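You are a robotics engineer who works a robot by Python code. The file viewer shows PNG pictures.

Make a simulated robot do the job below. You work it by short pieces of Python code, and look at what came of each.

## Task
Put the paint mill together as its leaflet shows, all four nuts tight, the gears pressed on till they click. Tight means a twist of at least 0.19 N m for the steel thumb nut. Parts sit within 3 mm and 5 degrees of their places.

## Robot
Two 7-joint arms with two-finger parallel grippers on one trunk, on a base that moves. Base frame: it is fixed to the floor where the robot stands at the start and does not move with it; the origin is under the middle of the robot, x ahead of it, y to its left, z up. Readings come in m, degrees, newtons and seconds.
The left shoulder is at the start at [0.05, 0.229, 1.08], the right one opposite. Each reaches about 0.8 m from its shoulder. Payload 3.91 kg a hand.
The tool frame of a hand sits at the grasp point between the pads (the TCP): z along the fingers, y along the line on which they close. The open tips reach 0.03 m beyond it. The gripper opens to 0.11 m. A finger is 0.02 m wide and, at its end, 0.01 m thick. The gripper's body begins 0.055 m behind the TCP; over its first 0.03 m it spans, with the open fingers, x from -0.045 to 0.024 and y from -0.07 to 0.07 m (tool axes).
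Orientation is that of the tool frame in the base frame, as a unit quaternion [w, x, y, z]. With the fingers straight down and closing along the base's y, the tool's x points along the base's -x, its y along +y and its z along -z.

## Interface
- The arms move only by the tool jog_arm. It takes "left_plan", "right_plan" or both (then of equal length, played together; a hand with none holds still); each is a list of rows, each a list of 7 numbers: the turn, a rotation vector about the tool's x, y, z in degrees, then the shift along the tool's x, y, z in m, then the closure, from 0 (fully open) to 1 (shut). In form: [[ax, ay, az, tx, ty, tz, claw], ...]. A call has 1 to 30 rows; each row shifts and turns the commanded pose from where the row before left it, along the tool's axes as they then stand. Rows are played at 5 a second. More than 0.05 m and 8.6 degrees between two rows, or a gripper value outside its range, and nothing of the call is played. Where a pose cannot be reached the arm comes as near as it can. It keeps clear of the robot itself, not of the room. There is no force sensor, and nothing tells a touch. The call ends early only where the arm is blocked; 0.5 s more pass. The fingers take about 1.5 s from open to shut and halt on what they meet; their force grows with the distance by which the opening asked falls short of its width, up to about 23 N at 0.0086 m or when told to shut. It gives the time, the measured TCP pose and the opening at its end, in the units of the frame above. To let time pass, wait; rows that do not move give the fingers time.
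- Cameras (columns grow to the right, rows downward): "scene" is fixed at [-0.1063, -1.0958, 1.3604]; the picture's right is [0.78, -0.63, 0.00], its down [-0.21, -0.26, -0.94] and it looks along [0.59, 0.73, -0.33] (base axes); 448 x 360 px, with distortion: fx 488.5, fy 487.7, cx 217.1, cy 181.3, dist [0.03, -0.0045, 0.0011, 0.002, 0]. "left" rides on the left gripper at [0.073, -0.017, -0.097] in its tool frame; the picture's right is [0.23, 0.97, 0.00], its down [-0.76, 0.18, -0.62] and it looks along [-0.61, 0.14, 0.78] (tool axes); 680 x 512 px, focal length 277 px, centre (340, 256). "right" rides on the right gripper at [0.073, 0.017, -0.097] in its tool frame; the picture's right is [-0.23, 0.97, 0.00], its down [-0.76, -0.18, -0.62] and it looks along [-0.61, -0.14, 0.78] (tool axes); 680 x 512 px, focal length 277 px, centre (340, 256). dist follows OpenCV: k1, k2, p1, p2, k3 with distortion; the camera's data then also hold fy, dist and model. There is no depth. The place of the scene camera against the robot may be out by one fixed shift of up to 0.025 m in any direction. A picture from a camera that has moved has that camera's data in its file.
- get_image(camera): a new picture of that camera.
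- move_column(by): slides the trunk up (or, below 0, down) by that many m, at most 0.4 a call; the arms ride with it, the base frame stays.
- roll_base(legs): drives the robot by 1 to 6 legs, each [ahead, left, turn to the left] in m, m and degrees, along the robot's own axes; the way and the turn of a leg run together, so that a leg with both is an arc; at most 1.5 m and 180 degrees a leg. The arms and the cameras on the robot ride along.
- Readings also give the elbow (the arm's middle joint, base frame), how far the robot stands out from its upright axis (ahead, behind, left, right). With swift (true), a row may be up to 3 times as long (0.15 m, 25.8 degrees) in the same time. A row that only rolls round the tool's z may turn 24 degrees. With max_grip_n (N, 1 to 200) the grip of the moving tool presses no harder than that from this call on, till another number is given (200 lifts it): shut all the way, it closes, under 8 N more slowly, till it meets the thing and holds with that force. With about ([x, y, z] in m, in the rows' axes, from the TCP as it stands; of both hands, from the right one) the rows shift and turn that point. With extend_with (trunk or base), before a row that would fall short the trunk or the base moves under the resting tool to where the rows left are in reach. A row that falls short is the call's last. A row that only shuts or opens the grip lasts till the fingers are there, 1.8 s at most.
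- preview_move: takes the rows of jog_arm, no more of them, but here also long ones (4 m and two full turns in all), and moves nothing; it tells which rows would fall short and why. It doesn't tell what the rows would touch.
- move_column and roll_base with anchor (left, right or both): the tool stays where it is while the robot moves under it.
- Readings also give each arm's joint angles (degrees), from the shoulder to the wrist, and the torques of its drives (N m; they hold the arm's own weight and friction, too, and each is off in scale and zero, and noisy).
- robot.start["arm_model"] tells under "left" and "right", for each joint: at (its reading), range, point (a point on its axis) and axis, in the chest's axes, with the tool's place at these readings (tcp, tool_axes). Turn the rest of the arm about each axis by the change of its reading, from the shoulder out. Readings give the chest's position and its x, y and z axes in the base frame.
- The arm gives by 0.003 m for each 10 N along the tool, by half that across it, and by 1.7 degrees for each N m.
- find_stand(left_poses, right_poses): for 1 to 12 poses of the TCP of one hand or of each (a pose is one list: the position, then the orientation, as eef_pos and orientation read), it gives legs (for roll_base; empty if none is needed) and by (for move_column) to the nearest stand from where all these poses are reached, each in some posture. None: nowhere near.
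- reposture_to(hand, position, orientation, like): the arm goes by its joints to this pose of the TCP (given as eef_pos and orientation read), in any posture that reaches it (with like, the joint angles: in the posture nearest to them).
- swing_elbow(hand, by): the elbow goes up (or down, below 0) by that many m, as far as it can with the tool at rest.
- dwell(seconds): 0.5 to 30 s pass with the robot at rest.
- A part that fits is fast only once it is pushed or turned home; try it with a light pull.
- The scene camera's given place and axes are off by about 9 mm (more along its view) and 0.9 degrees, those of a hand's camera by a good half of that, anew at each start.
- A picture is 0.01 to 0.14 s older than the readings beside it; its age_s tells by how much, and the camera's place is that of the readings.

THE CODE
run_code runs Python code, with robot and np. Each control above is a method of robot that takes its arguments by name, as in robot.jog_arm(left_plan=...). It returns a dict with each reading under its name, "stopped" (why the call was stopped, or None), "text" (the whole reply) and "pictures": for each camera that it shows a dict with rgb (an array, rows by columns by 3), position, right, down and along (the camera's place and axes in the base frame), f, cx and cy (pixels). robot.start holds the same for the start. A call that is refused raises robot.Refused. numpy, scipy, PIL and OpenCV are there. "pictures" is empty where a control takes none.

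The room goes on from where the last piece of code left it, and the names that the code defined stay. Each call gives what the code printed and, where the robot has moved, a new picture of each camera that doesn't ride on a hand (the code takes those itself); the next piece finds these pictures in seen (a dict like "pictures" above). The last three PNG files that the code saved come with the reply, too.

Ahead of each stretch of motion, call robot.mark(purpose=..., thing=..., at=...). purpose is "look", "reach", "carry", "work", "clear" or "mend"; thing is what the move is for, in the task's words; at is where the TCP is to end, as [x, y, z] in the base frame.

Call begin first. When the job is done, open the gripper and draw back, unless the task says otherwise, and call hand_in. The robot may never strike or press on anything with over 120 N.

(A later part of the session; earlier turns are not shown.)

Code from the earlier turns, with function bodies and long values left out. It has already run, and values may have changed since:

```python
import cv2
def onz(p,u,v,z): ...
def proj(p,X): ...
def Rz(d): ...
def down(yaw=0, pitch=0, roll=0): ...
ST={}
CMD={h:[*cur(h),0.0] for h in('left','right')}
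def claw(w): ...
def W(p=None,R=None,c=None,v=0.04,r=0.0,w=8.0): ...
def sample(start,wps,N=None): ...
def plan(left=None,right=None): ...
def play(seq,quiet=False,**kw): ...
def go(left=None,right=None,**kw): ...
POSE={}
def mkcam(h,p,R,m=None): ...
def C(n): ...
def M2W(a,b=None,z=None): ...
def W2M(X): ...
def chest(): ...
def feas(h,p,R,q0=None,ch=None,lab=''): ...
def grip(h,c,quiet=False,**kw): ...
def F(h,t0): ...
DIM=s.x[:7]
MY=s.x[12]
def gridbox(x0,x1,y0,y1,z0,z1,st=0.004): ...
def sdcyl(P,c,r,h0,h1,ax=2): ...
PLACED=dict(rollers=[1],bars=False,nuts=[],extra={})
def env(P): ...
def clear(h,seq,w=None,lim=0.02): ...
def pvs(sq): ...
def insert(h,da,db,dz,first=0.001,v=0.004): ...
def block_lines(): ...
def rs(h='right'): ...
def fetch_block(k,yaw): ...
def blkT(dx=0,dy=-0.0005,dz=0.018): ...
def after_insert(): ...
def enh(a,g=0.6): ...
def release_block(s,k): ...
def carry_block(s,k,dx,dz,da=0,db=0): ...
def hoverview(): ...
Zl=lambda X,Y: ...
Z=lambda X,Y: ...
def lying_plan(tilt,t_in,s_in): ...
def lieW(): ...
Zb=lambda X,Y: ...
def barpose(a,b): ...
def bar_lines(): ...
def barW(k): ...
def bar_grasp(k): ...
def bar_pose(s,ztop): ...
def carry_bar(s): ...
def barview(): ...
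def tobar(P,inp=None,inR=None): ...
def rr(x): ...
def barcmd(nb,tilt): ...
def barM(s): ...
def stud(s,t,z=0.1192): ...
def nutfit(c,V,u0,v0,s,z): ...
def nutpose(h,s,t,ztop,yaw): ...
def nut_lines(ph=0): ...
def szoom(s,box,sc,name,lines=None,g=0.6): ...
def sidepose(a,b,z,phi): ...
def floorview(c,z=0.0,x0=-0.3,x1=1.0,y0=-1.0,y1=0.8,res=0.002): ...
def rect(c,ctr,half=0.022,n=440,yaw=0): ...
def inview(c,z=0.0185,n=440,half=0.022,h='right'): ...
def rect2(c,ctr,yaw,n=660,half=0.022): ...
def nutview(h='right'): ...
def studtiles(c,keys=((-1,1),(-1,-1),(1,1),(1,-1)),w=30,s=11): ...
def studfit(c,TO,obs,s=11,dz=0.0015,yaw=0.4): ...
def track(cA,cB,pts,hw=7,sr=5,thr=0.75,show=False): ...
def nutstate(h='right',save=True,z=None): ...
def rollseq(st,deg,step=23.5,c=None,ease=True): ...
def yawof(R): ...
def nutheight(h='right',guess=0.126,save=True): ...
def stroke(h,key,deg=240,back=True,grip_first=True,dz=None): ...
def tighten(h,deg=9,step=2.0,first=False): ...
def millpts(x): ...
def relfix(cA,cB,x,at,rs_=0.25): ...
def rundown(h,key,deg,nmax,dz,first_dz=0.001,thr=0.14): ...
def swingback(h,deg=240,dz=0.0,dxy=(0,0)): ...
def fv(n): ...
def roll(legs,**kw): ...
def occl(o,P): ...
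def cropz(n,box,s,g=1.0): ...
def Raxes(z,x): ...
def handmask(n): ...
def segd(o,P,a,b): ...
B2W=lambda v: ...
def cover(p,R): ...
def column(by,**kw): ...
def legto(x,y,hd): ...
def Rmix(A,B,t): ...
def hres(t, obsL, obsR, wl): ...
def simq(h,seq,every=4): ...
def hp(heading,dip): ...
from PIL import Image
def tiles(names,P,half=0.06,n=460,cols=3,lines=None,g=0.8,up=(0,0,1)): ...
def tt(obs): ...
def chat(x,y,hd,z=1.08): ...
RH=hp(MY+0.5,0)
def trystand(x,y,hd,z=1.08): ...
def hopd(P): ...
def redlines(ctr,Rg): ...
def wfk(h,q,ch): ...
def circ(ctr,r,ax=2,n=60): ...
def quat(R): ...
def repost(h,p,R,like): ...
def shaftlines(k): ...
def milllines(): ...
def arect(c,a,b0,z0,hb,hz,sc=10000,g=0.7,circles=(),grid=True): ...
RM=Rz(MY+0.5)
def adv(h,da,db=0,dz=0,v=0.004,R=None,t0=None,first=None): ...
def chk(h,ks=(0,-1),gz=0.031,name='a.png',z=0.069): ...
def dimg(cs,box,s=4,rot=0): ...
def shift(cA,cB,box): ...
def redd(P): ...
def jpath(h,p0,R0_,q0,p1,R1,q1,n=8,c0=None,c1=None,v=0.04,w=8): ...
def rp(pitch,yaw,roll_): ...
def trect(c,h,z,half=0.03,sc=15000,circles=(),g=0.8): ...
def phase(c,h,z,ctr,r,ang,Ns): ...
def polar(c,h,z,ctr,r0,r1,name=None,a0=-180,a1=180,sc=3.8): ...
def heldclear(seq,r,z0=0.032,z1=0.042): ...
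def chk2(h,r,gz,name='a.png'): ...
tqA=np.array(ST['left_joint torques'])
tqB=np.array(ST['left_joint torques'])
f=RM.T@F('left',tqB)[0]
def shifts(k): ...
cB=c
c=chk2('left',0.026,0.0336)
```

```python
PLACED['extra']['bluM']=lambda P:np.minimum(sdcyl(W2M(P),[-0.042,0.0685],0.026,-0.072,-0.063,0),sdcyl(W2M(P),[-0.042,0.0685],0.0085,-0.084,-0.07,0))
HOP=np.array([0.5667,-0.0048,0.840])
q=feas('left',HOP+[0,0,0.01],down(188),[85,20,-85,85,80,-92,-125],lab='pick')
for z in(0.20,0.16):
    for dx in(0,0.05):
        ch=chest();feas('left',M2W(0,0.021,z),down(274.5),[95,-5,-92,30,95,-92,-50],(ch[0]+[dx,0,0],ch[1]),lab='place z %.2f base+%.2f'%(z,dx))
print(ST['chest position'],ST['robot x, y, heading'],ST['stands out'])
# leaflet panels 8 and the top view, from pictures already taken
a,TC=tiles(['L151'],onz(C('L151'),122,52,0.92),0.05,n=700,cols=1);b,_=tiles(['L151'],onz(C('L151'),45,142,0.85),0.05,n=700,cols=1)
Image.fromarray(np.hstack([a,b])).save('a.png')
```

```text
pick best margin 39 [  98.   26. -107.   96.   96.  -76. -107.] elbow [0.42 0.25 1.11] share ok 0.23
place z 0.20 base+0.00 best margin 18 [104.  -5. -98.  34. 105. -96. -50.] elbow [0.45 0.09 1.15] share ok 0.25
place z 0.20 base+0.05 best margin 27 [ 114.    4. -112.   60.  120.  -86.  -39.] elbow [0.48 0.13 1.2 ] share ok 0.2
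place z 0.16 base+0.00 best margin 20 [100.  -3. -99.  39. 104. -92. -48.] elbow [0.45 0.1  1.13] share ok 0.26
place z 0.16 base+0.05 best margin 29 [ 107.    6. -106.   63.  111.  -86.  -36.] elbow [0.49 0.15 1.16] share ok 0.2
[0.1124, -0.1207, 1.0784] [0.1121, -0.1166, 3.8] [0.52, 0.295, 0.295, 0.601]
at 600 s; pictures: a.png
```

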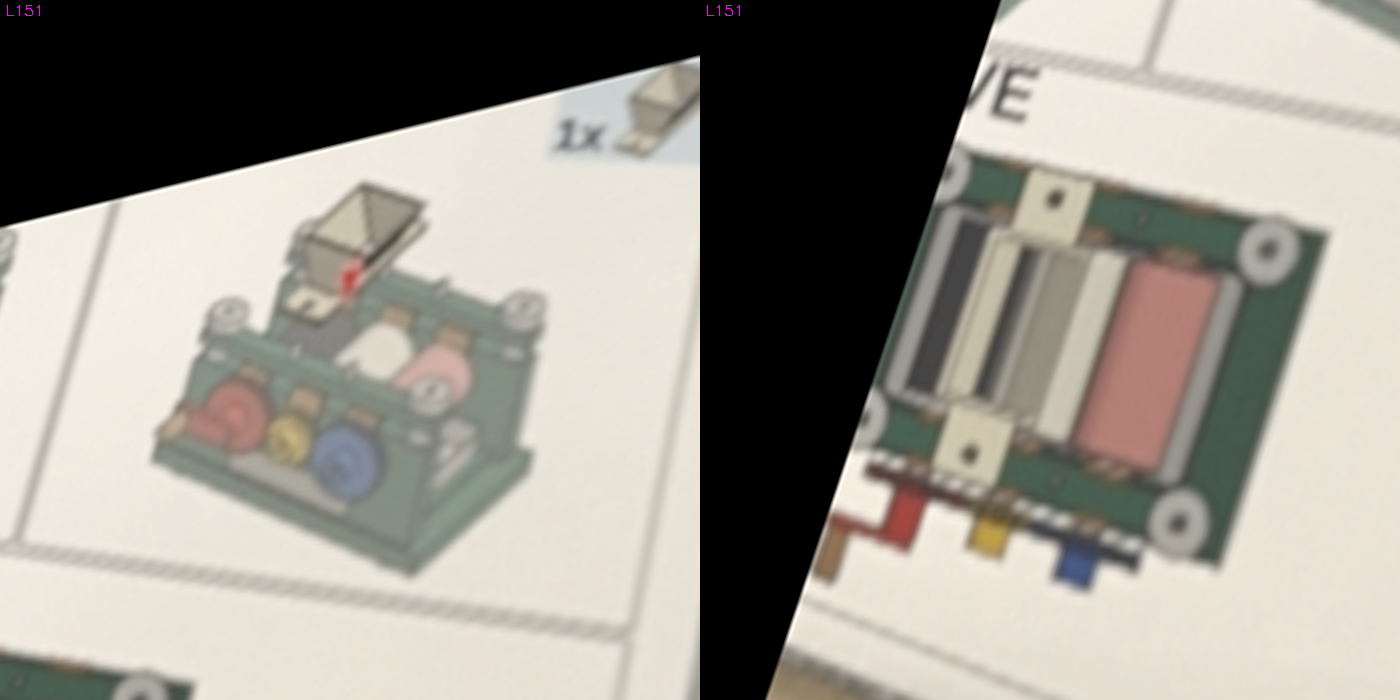

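```python
YH=188.1
st=(CMD['left'][0]+RM@[0.0015,0,0],CMD['left'][1],claw(0.024))
w1=[W(M2W(-0.138,-0.042,0.071),RH,v=0.02,r=0.01),W(M2W(-0.152,-0.025,0.11),rp(24,0,0),claw(0.04),v=0.04,r=0.02),W(M2W(-0.148,0.04,0.135),rp(64,2,0),claw(0.075),v=0.04,r=0.03),W(HOP+[-0.002,-0.004,0.088],down(YH),claw(0.088),v=0.04,r=0.012),W(HOP+[0,0,0.06],down(YH),v=0.02)]
s1=sample(st,w1);clear('left',s1[2:],lim=0.03);simq('left',s1,4)
s2=sample(s1[-1],[W(HOP+[0,0,0.01],v=0.012)]);clear('left',s2)
if pvs({'left':s1+s2}):
    robot.mark(purpose='clear',thing='blue gear',at=list(map(float,M2W(-0.138,-0.042,0.071))))
    go(left=[W(CMD['left'][0]+RM@[0.0015,0,0],v=0.004)],quiet=True)
    grip('left',claw(0.024))
    cRelB=chk2('left',0.026,0.032,name='b.png')
```

```text
left 14 {'finger/yelM': (0.0292, 0), 'finger/bluM': (0.0284, 0), 'finger/red': (0.0132, 13)}
left [  76.   -0. -117.   99.  -13. -106.  -65.] [0.46 0.05 0.99] 
left [  78.    7. -102.  115.    9. -107.  -75.] [0.47 0.08 1.01] 
left [  79.   17.  -81.  117.   44. -104.  -89.] [0.46 0.14 1.02] 
left [  78.   23.  -68.  102.   74. -107. -103.] [0.46 0.17 1.02] 
left [  75.   25.  -68.   97.   78. -106. -109.] [0.45 0.18 1.01] 
left 6 {'finger/red': (0.0128, 2), 'finger/hopper': (0.0095, 5)}
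every row is in reach
left t 601.0 n 1 pos [0.6009, -0.1406, 0.8653] err mm [-1.1  0.  -0.6] deg [0.2 0.  0.3] w 0.024 q [75.9, 0.1, -117.0, 97.3, -12.4, -104.6, -65.3] tq [9.82, -1.88, 6.18, 2.24, -0.98, -0.32, -0.14]
L182 [-0.1078 -0.0407  0.0684] [ 0.9999  0.0133 -0.0002]
gear axis at [-0.0758 -0.0403  0.0684]
at 601 s; pictures: scene, b.png
```

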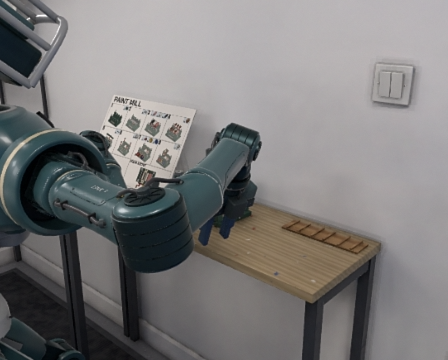

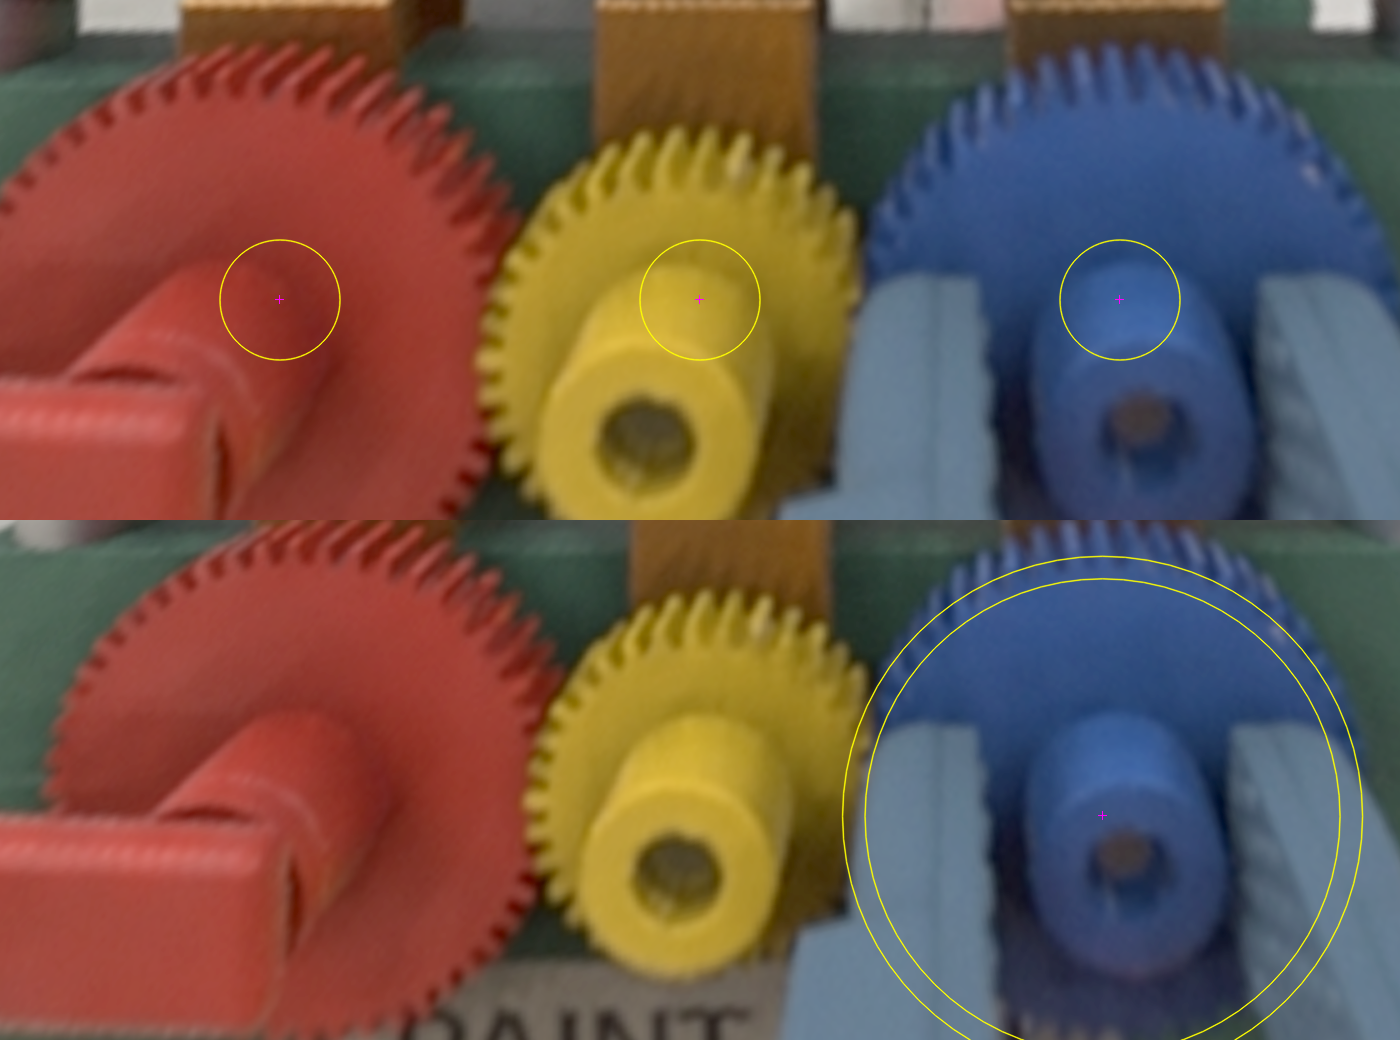

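```python
robot.mark(purpose='reach',thing='hopper',at=list(map(float,HOP+[0,0,0.01])))
go(left=w1)
c,p,R=rs('left');Image.fromarray(c['rgb']).resize((1360,1024),Image.BICUBIC).save('l.png');print(c['name'],p);cHH=c
def trect2(c,h,z,hx,hy,sc=9000,lines=(),g=0.8):
    t=mkcam(h,np.zeros(3),np.eye(3));nx=int(2*hx*sc);ny=int(2*hy*sc);Y,X=np.meshgrid(-hy+(np.arange(ny)+.5)/sc,hx-(np.arange(nx)+.5)/sc)
    m=proj(t,np.stack([X,Y,0*X+z],-1).reshape(-1,3)).reshape(nx,ny,2).astype(np.float32);im=enh(cv2.remap(c['rgb'],m[...,0],m[...,1],cv2.INTER_CUBIC),g)
    for l in lines:
        l=np.array(l);u=np.stack([(l[:,1]+hy)*sc-.5,(hx-l[:,0])*sc-.5],1);cv2.polylines(im,[np.round(u*16).astype(np.int32)],False,(0,255,255),1,cv2.LINE_AA,4)
    return im
def rc(x,y): return [[-x,-y],[x,-y],[x,y],[-x,y],[-x,-y]]
FL=[rc(0.016,0.0625)]+[circ([0,s*0.0518,0],0.0035)[:,:2] for s in(-1,1)]
Image.fromarray(np.vstack([trect2(c,'left',p[2]-0.840,0.032,0.075,lines=[rc(0.0245,0.0345)]),trect2(c,'left',p[2]-0.804,0.025,0.075,lines=FL)])).save('a.png')
```

```text
left t 604.6 n 16 pos [0.5676, -0.0039, 0.8994] err mm [ 0.9  0.9 -0.6] deg [-0.   0.2  0.5] w 0.0877 q [83.4, 27.4, -79.2, 96.3, 85.2, -98.3, -107.3] tq [10.95, -1.72, 6.85, 1.26, -0.03, 0.0, -0.09]
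L183 [ 0.5665 -0.004   0.8995]
at 605 s; pictures: scene, l.png, a.png
```

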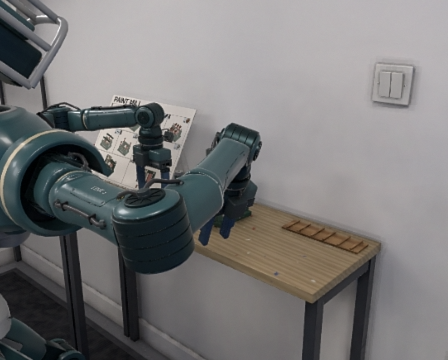

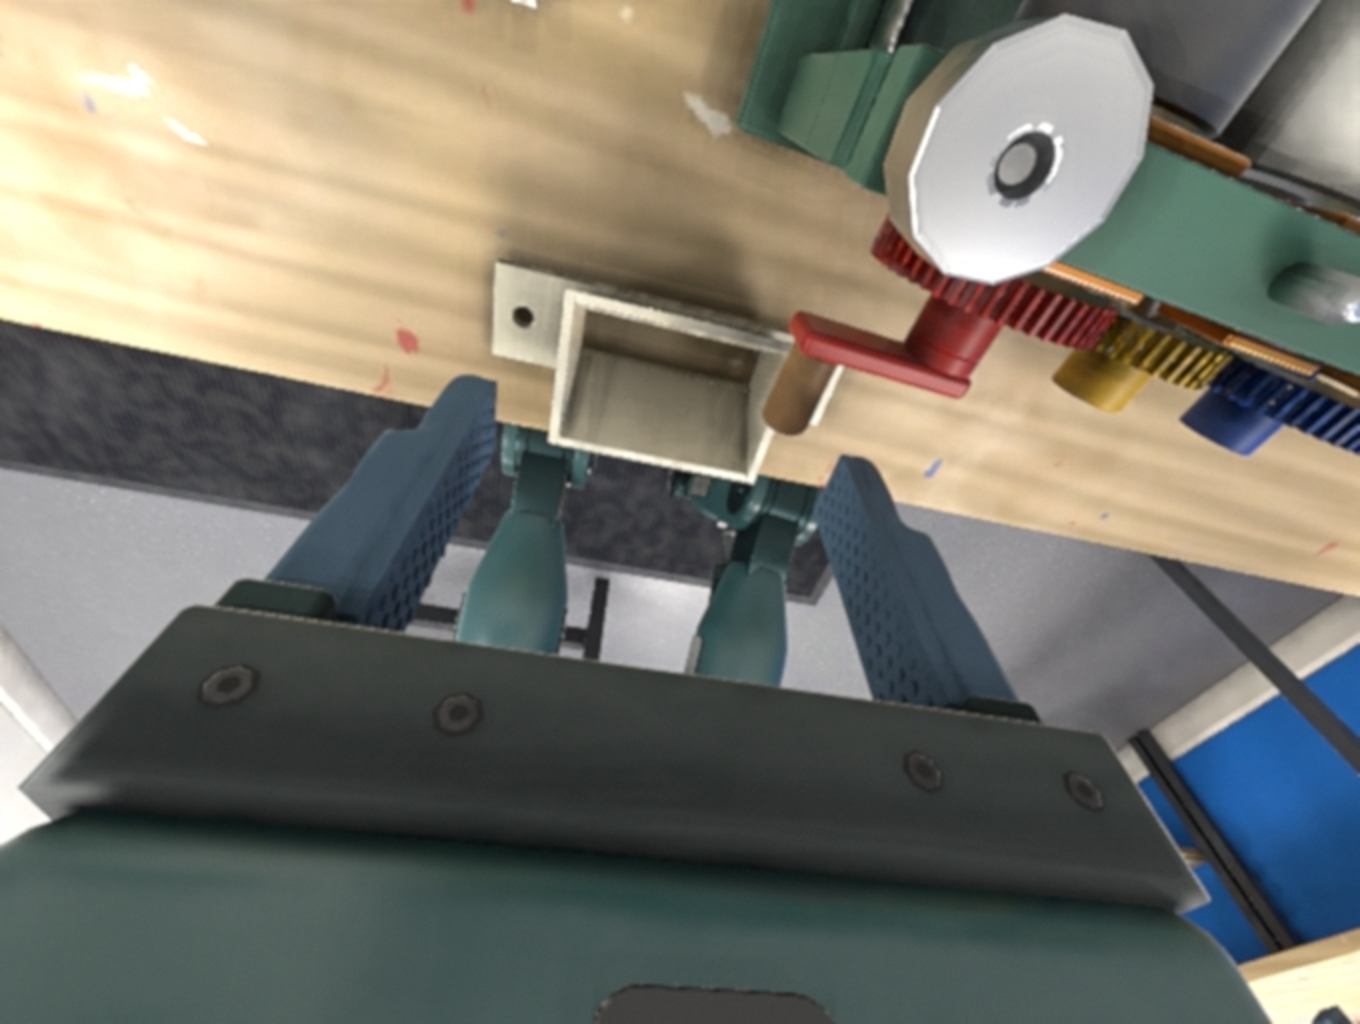

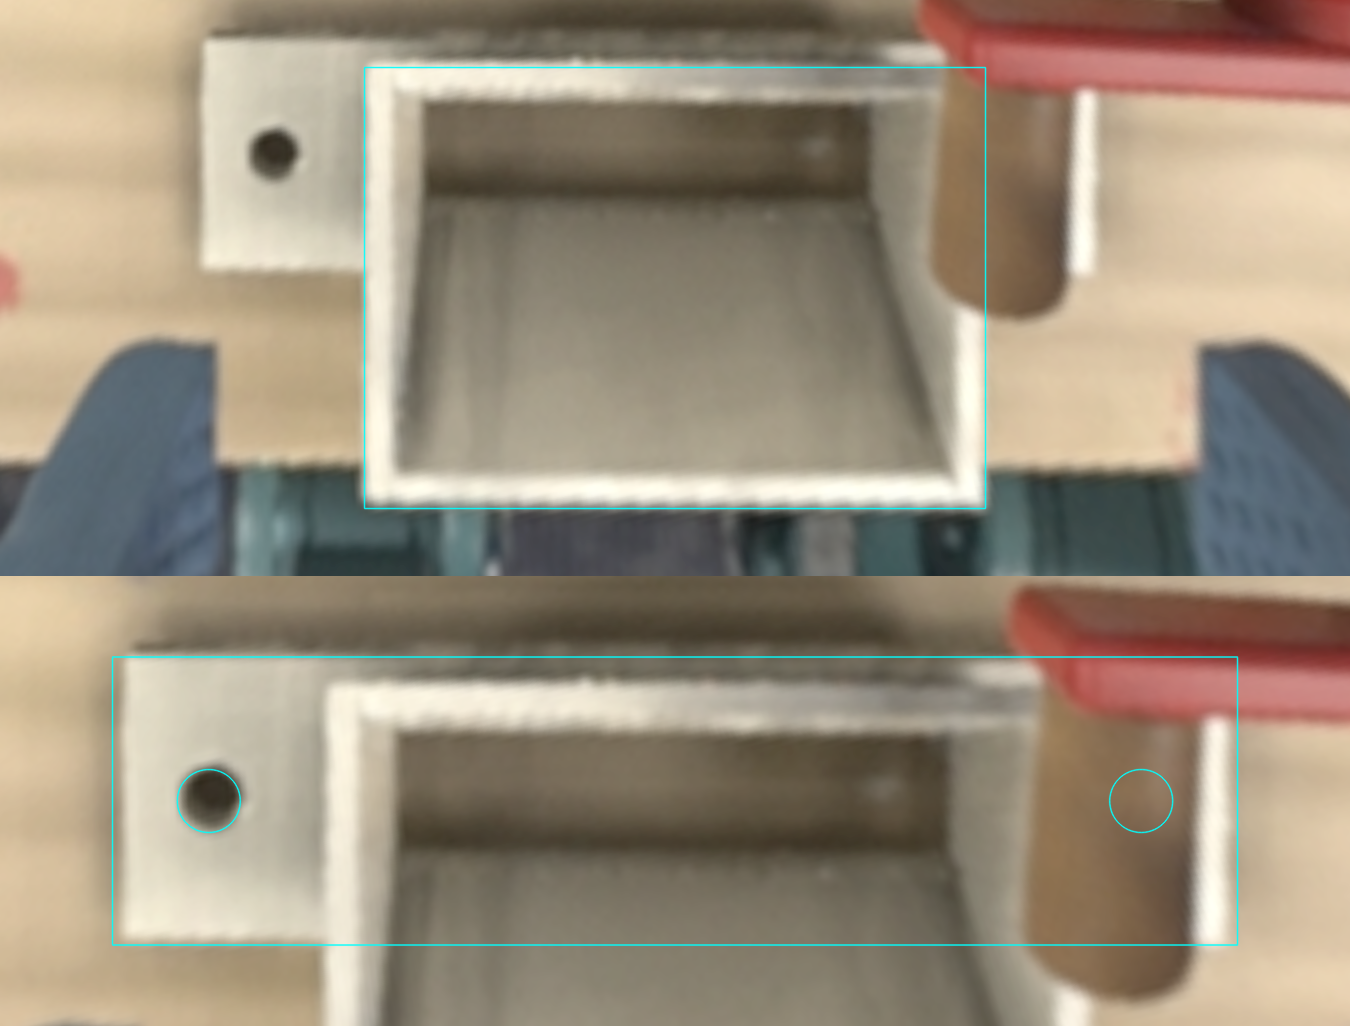

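```python
tgt=CMD['left'][0]+CMD['left'][1]@[-0.0013,-0.0003,0];tgt[2]=0.850
tq0=np.array(ST['left_joint torques'])
go(left=[W(tgt+[0,0,0.012],down(187.9),c=claw(0.084),v=0.014),W(tgt,v=0.008)]);print(F('left',tq0))
c1,p,R=rs('left');print(p)
Image.fromarray(np.vstack([trect2(c1,'left',p[2]-0.840,0.032,0.075,lines=[rc(0.0245,0.0345)]),trect2(c1,'left',p[2]-0.804,0.025,0.075,lines=FL)])).save('a.png')
```

```text
left t 606.1 n 6 pos [0.5648, -0.0042, 0.8499] err mm [-0.6  0.5 -0.1] deg [-0.1  0.3  0.1] w 0.0847 q [78.5, 27.8, -81.8, 96.6, 80.5, -94.0, -107.9] tq [10.9, -1.17, 6.91, 1.8, -0.01, 0.05, -0.07]
(array([-1.7145,  1.0362,  0.1886]), array([-0.2306, -0.3025,  0.0191]))
[ 0.5645 -0.004   0.8503]
at 606 s; pictures: scene, a.png
```

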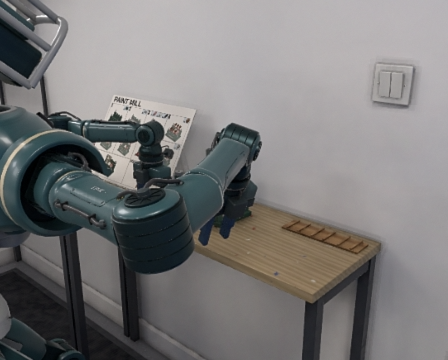

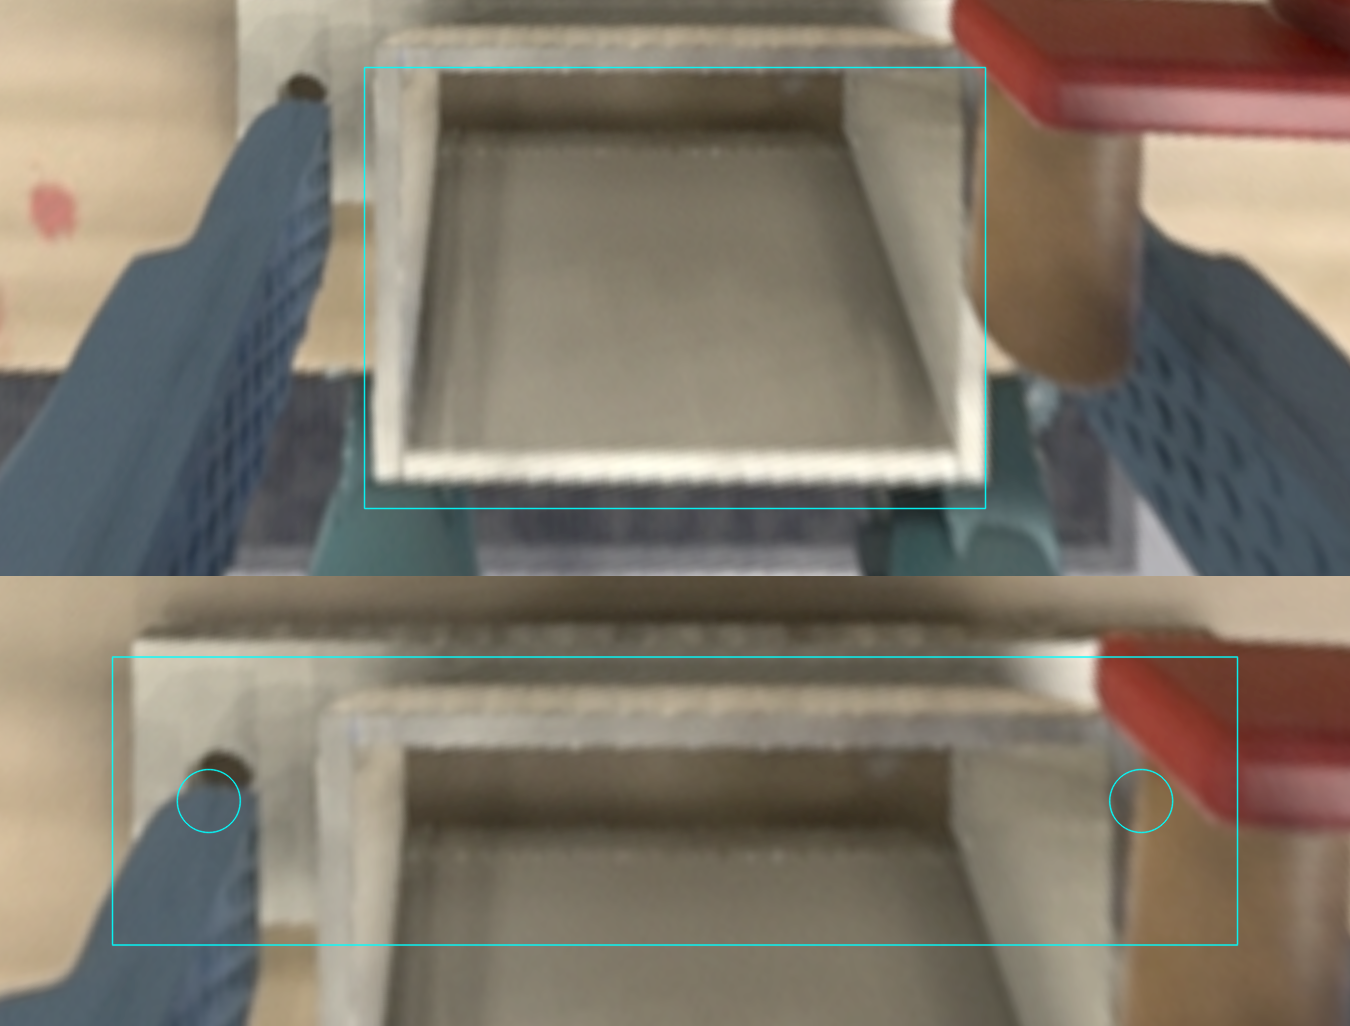

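```python
grip('left',1.0,max_grip_n=12)
c0,_,_=rs('left')
robot.mark(purpose='carry',thing='hopper',at=list(map(float,M2W(0,0.021,0.160))))
p0=CMD['left'][0].copy();xd=CMD['left'][1][:,0]
go(left=[W(p0+[0,0,0.008],v=0.005,r=0.004),W(p0-0.024*xd+[0,0,0.012],v=0.012,r=0.006),W(p0-0.026*xd+[0,0,0.04],v=0.014)])
c,p,R=rs('left');print(c0['name'],c['name']);cHold=c
FL2=[np.array(l)+[0.002,0] for l in FL]
Image.fromarray(np.vstack([trect2(k,'left',0.0463,0.025,0.075,lines=FL2) for k in(c0,c)])).save('a.png')
```

```text
left t 607.4 n 1 pos [0.5648, -0.0042, 0.85] err mm [-0.6  0.5  0. ] deg [-0.1  0.3  0.1] w 0.0697 q [78.5, 27.8, -81.8, 96.6, 80.5, -94.0, -107.8] tq [10.73, -0.63, 6.78, 1.88, 0.13, 0.0, -0.09]
left t 609.3 n 7 pos [0.5387, -0.0096, 0.8908] err mm [-0.9 -1.3  0.8] deg [-0.1  0.2  0.2] w 0.0694 q [81.4, 29.0, -78.8, 103.1, 84.5, -98.5, -102.5] tq [10.55, -1.26, 7.36, 1.41, 0.11, -0.01, -0.15]
L185 L186
at 609 s; pictures: scene, a.png
```

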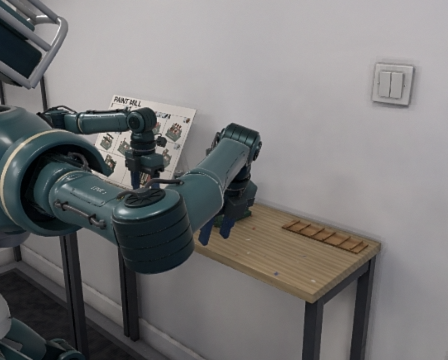

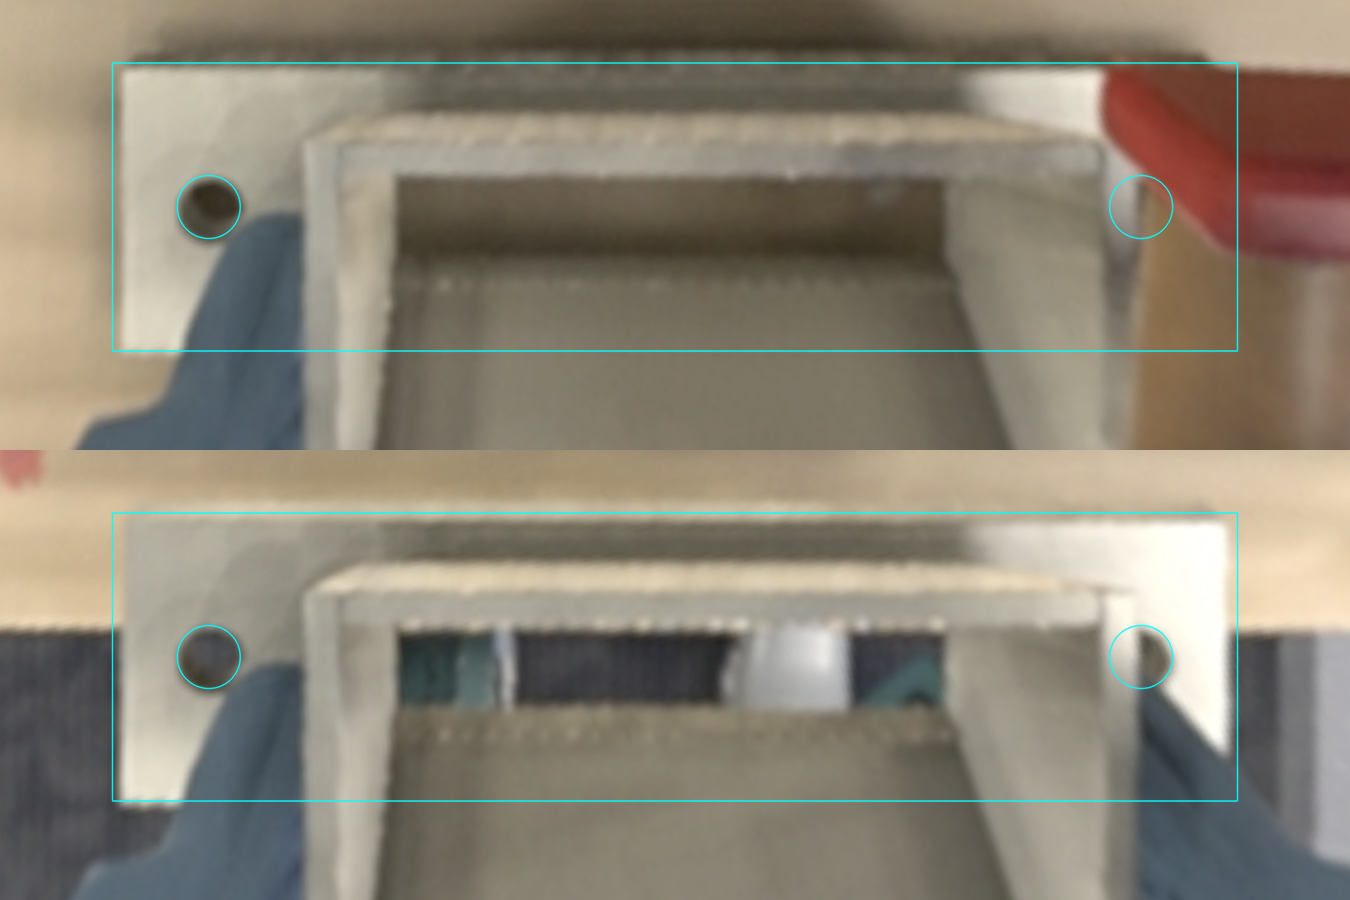

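```python
del PLACED['extra']['hopper']
HPTS=np.vstack([gridbox(-.014,.018,-.0615,.0615,0.046,0.053,0.004),gridbox(-.0225,.0265,-.0345,.0345,0.010,0.02,0.005)])
def heldP(seq,P,lim=0.03):
    m={}
    for i,(p_,R_,_) in enumerate(seq):
        for e,d in env(P@R_.T+p_).items():
            if d.min()<m.get(e,(lim,))[0]: m[e]=(round(float(d.min()),4),i)
    print('held',m)
YP=274.75;p0=CMD['left'][0].copy();print(W2M(p0))
w1=[W(M2W(-0.155,0.085,0.175),down(205),v=0.03,r=0.03),W(M2W(-0.07,0.04,0.208),down(250),v=0.035,r=0.03),W(M2W(0.0,0.010,0.198),down(YP),v=0.025)]
sq=plan(left=w1);clear('left',sq['left'],w=0.07,lim=0.03);heldP(sq['left'],HPTS);simq('left',sq['left'],3)
ok=pvs(sq)
```

```text
[-0.1588  0.0952  0.0931]
left 13 {'finger/red': (0.0276, 0)}
held {'red': (0.0164, 0), 'bar': (0.0237, 5), 'nut': (0.0267, 6)}
left [  83.   29.  -78.  103.   85. -100. -100.] [0.45 0.2  1.05] 
left [  90.   24.  -74.   95.   91. -106.  -82.] [0.46 0.17 1.08] 
left [  93.   17.  -74.   81.   90. -107.  -66.] [0.47 0.14 1.1 ] 
left [  96.    7.  -76.   62.   88. -106.  -53.] [0.47 0.08 1.11] 
left [  98.   -8.  -78.   29.   84. -102.  -51.] [0.46 0.   1.12] 
every row is in reach
at 609 s; pictures: scene
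```

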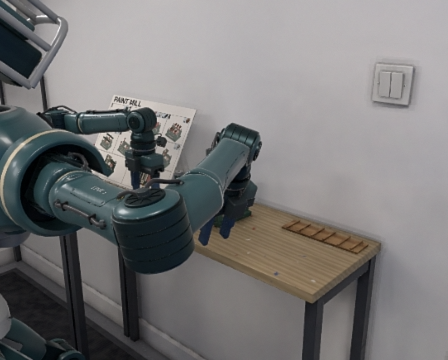

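```python
play(sq)
c,p,R=rs('left');Image.fromarray(c['rgb']).resize((1360,1024),Image.BICUBIC).save('l.png');pM=W2M(p);print(c['name'],pM,(Rz(MY).T@R).round(3),ST['chest position'])
def pinview(c,name='a.png'):
    p,R=POSE[c['name']];pM=W2M(p);out=[]
    for z,r in((0.1215,0.002),(0.1078,0.003)):
        L=[((M2W(circ([s*DIM[0],t*0.0211,z],r))-p)@R)[:,:2] for s in(-1,1) for t in(-1,1)]
        out.append(trect2(c,'left',pM[2]-z,0.028,0.075,lines=L))
    Image.fromarray(np.vstack(out)).save(name)
pinview(c)
Image.fromarray(trect2(c,'left',0.0463,0.025,0.075,lines=FL2)).save('b.png')
```

```text
left t 612.4 n 13 pos [0.7027, -0.0801, 0.9953] err mm [-1.5  1.3  0.4] deg [-0.2 -0.1  0.2] w 0.0694 q [99.6, -7.3, -84.1, 30.6, 91.1, -100.4, -50.2] tq [13.62, 0.67, 3.93, 0.57, -0.05, -0.01, -0.05]
L187 [-0.0009  0.0112  0.1984] [[-0.012  1.     0.   ]
 [ 1.     0.012 -0.004]
 [-0.004  0.    -1.   ]] [0.1121, -0.1199, 1.0769]
at 612 s; pictures: scene, l.png, a.png, b.png
```

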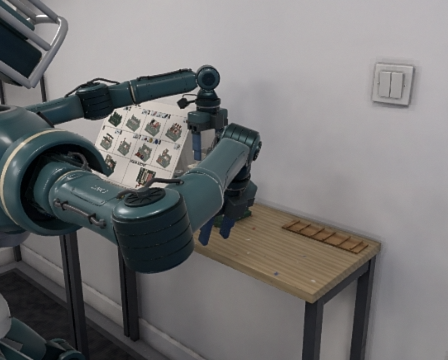

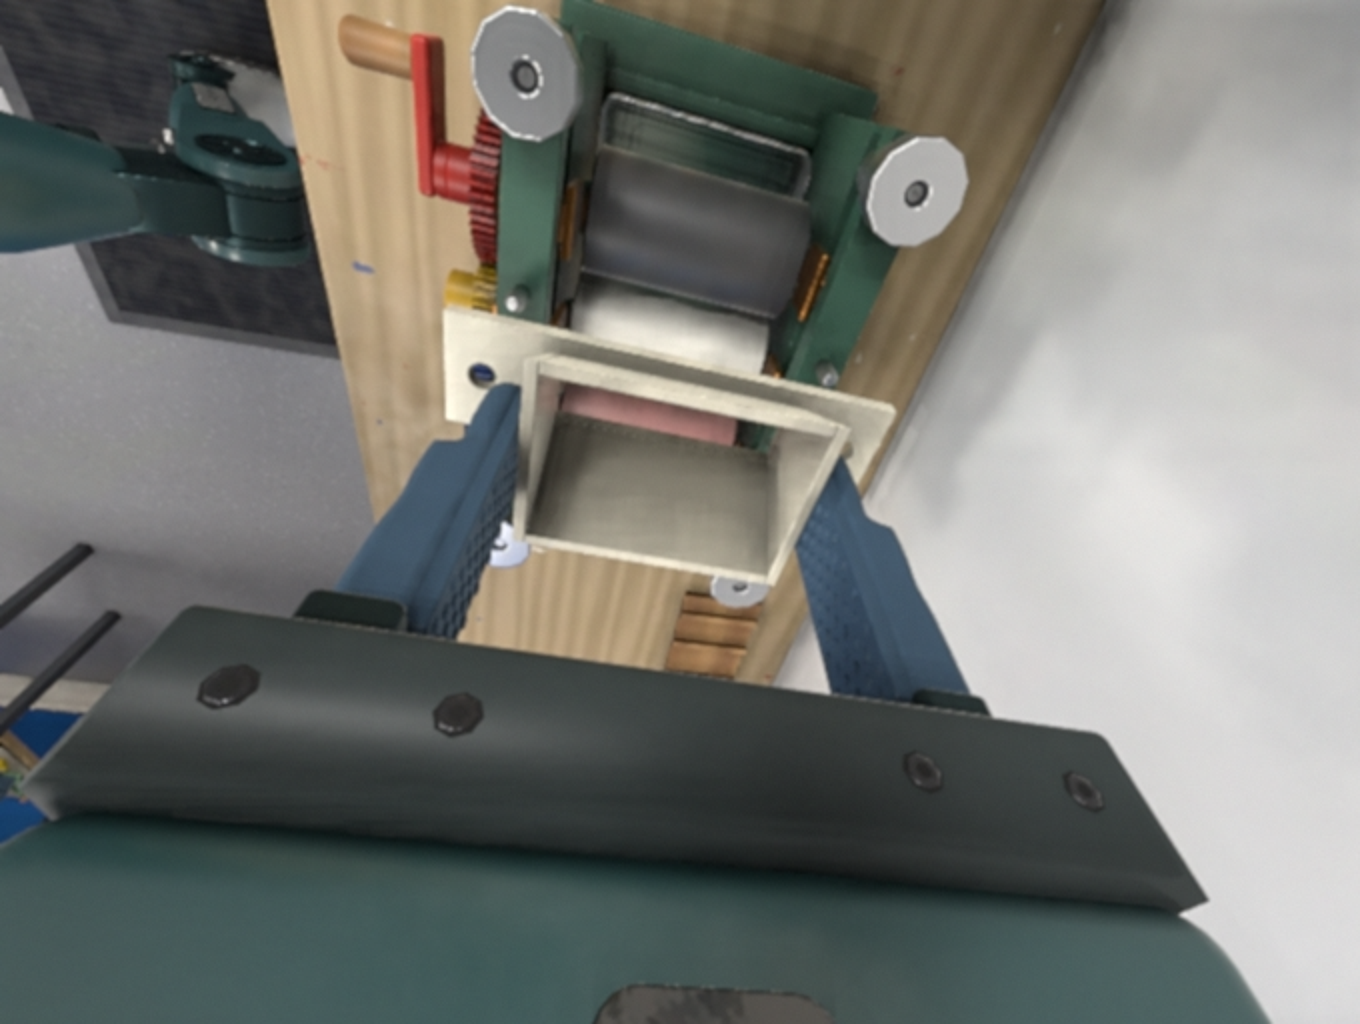

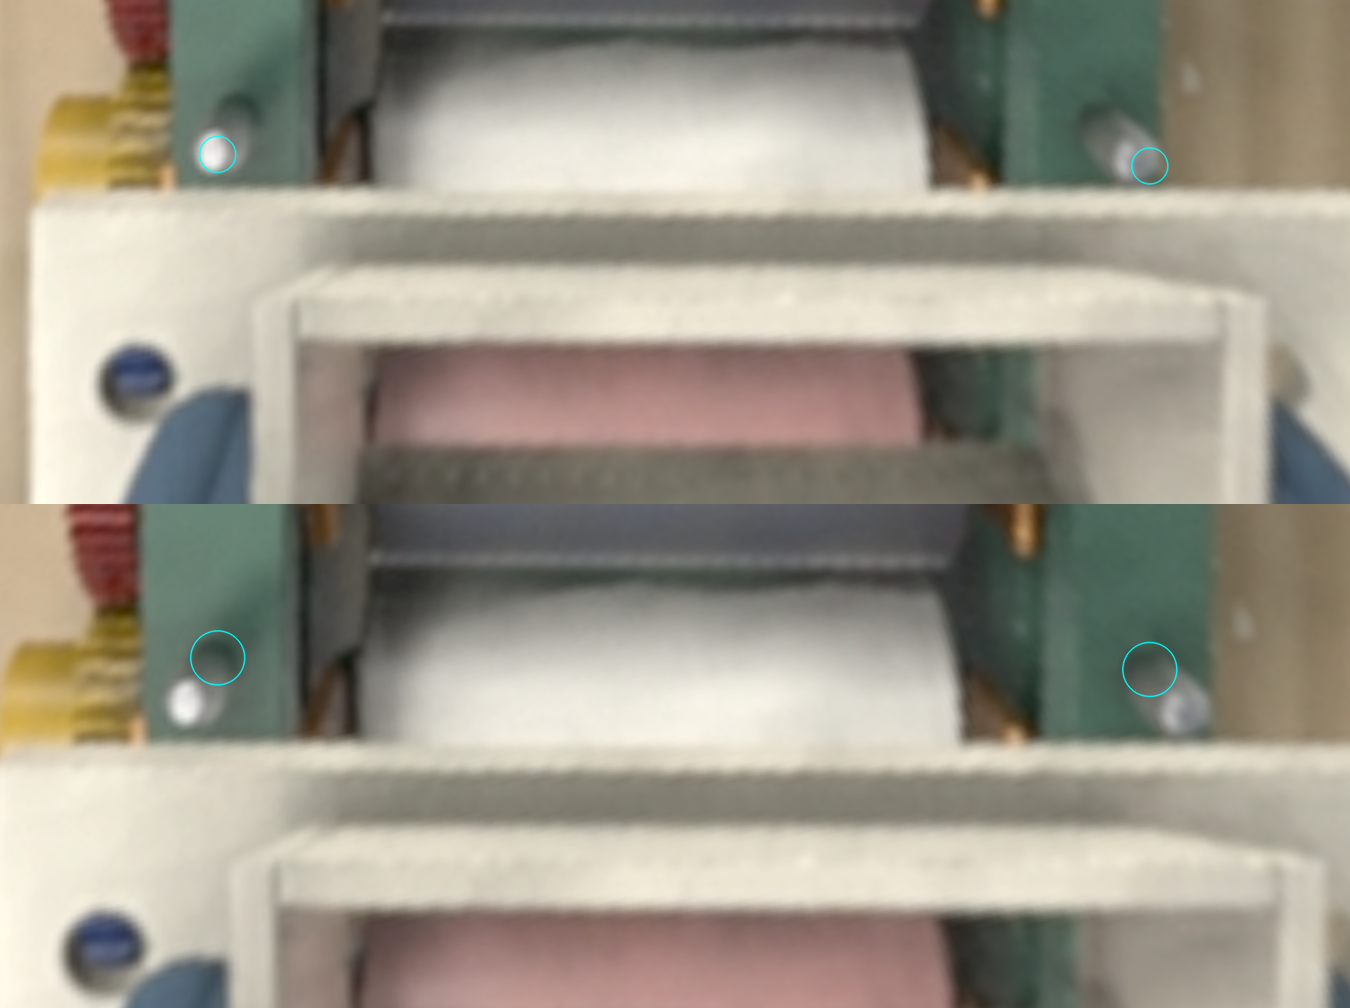

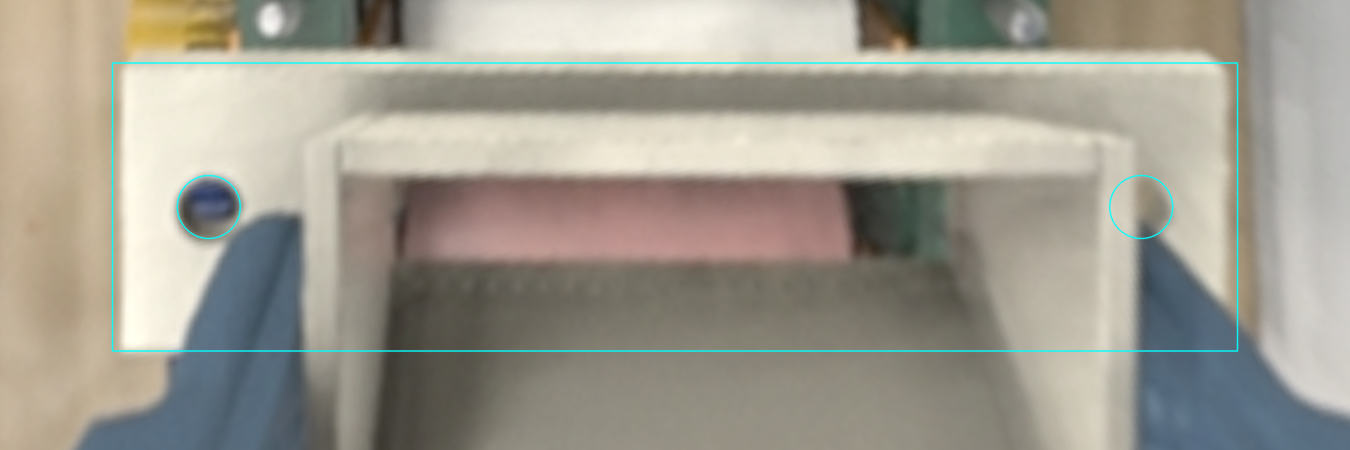

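```python
p0=CMD['left'][0]+CMD['left'][1]@[0.0086,0.0006,0]
go(left=[W(p0+[0,0,-0.016],v=0.008,r=0.004),W(p0+[0,0,-0.0235],v=0.005)])
tqH=np.array(ST['left_joint torques'])
c,p,R=rs('left');pM=W2M(p);print(c['name'],pM,(Rz(MY).T@R).round(3))
def hopview(c,name='a.png'):
    p,R=POSE[c['name']];pM=W2M(p);out=[]
    Lb=[((M2W(np.array([[s*DIM[0]+d,-0.089,0.1068],[s*DIM[0]+d,0.089,0.1068]]))-p)@R)[:,:2] for s in(-1,1) for d in(-.009,.009)]
    Ln=[((M2W(circ([s*DIM[0],DIM[1],0.1215],r))-p)@R)[:,:2] for s in(-1,1) for r in(0.003,0.013)]
    out=[trect2(c,'left',0.0463,0.025,0.075,lines=FL2),trect2(c,'left',pM[2]-0.1215,0.085,0.075,lines=Ln)[:450]]
    Image.fromarray(np.vstack(out)).save(name)
hopview(c);hopview(C('L187'),'b.png')
```

```text
left t 613.6 n 5 pos [0.7031, -0.0735, 0.9727] err mm [-1.  -0.7  1.3] deg [-0.2 -0.1  0.1] w 0.0694 q [97.0, -4.2, -84.3, 35.9, 90.0, -98.6, -48.4] tq [13.58, 0.45, 4.37, 1.13, -0.05, -0.01, -0.06]
L188 [-0.0002  0.0185  0.1758] [[-0.01   1.    -0.001]
 [ 1.     0.01  -0.004]
 [-0.004 -0.001 -1.   ]]
Traceback (most recent call last):
  File "code269", line 11, in <module>
    hopview(c);hopview(C('L187'),'b.png')
               ~~~~~~~^^^^^^^^^^^^^^^^^^^
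  File "code269", line 6, in hopview
    p,R=POSE[c['name']];pM=W2M(p);out=[]
             ~^^^^^^^^
KeyError: 'name'
at 614 s; pictures: scene, a.png
```

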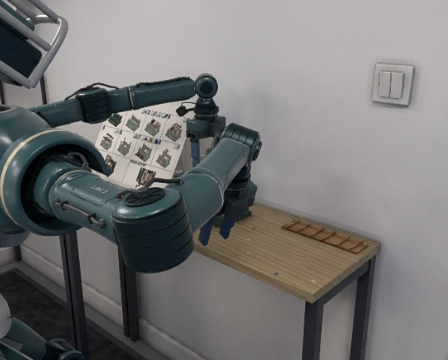

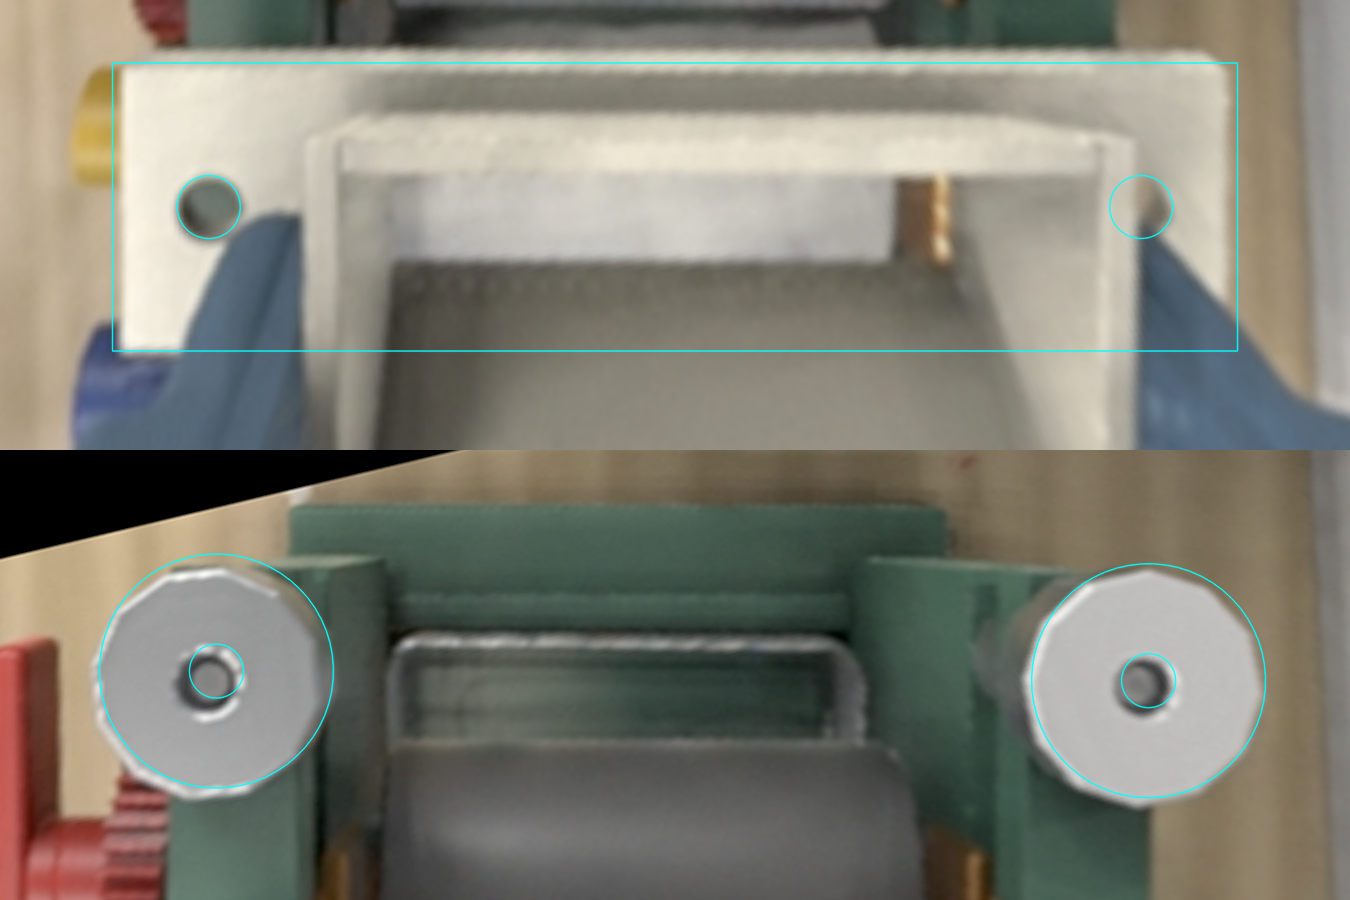

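```python
k=C('L187');k['name']='L187';p_,R_=POSE['L187']
Image.fromarray(trect2(k,'left',W2M(p_)[2]-0.1215,0.085,0.075)[:750]).save('a.png')
```

```text
at 614 s; pictures: a.png
```

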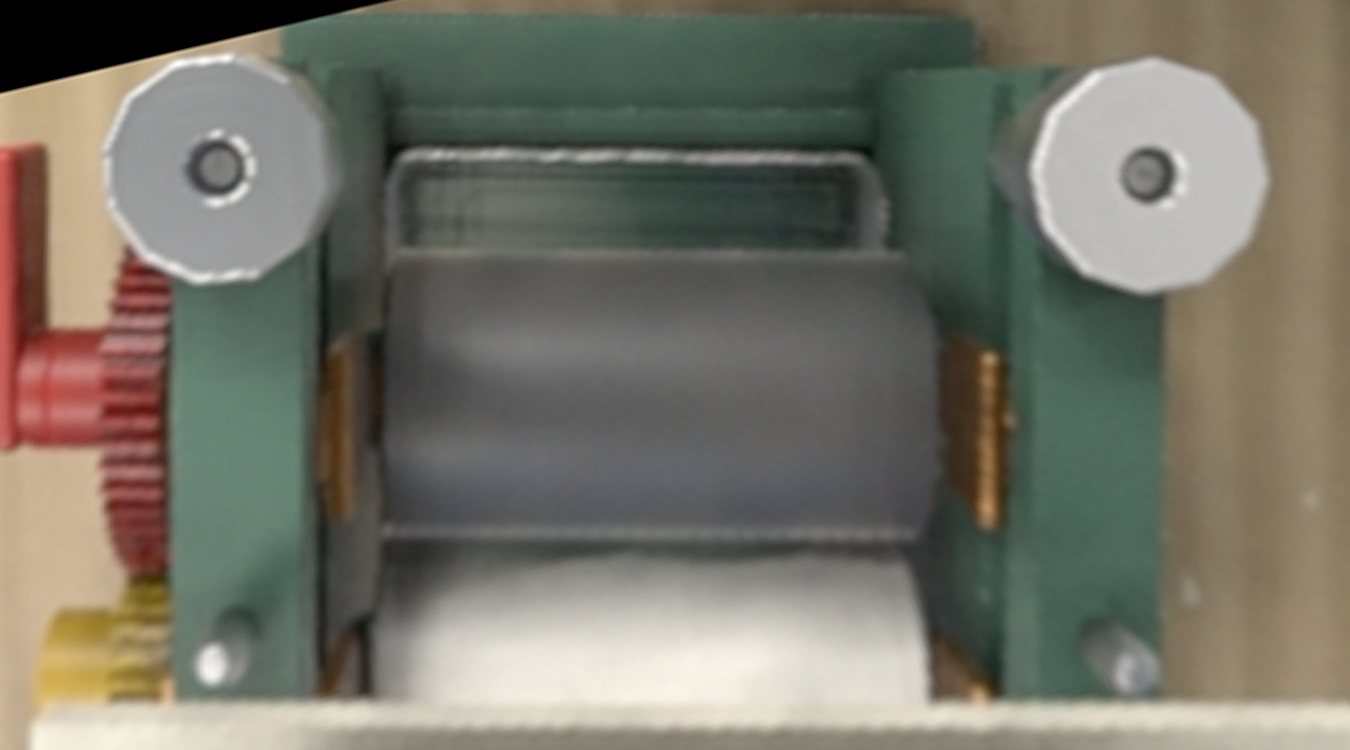

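```python
robot.mark(purpose='carry',thing='hopper',at=list(map(float,M2W(0,0.02,0.159))))
insert('left',-0.0003,0.0014,0.009,first=0.001,v=0.003)
c,p,R=rs('left');print(c['name'],W2M(p));hopview(c)
```

```text
left t 614.9 n 5 pos [0.7026, -0.0721, 0.963] err mm [-1.1 -0.7  0.6] deg [-0.2 -0.1  0.1] w 0.0694 q [96.9, -3.3, -86.9, 37.4, 92.3, -97.0, -47.8] tq [13.67, 0.2, 4.73, 1.02, 0.01, -0.01, -0.05]
force (mill axes) [ 0.2 -0.4  0.5] [-0.    0.08  0.01]
L189 [-0.0004  0.0194  0.1664]
at 615 s; pictures: scene, a.png
```

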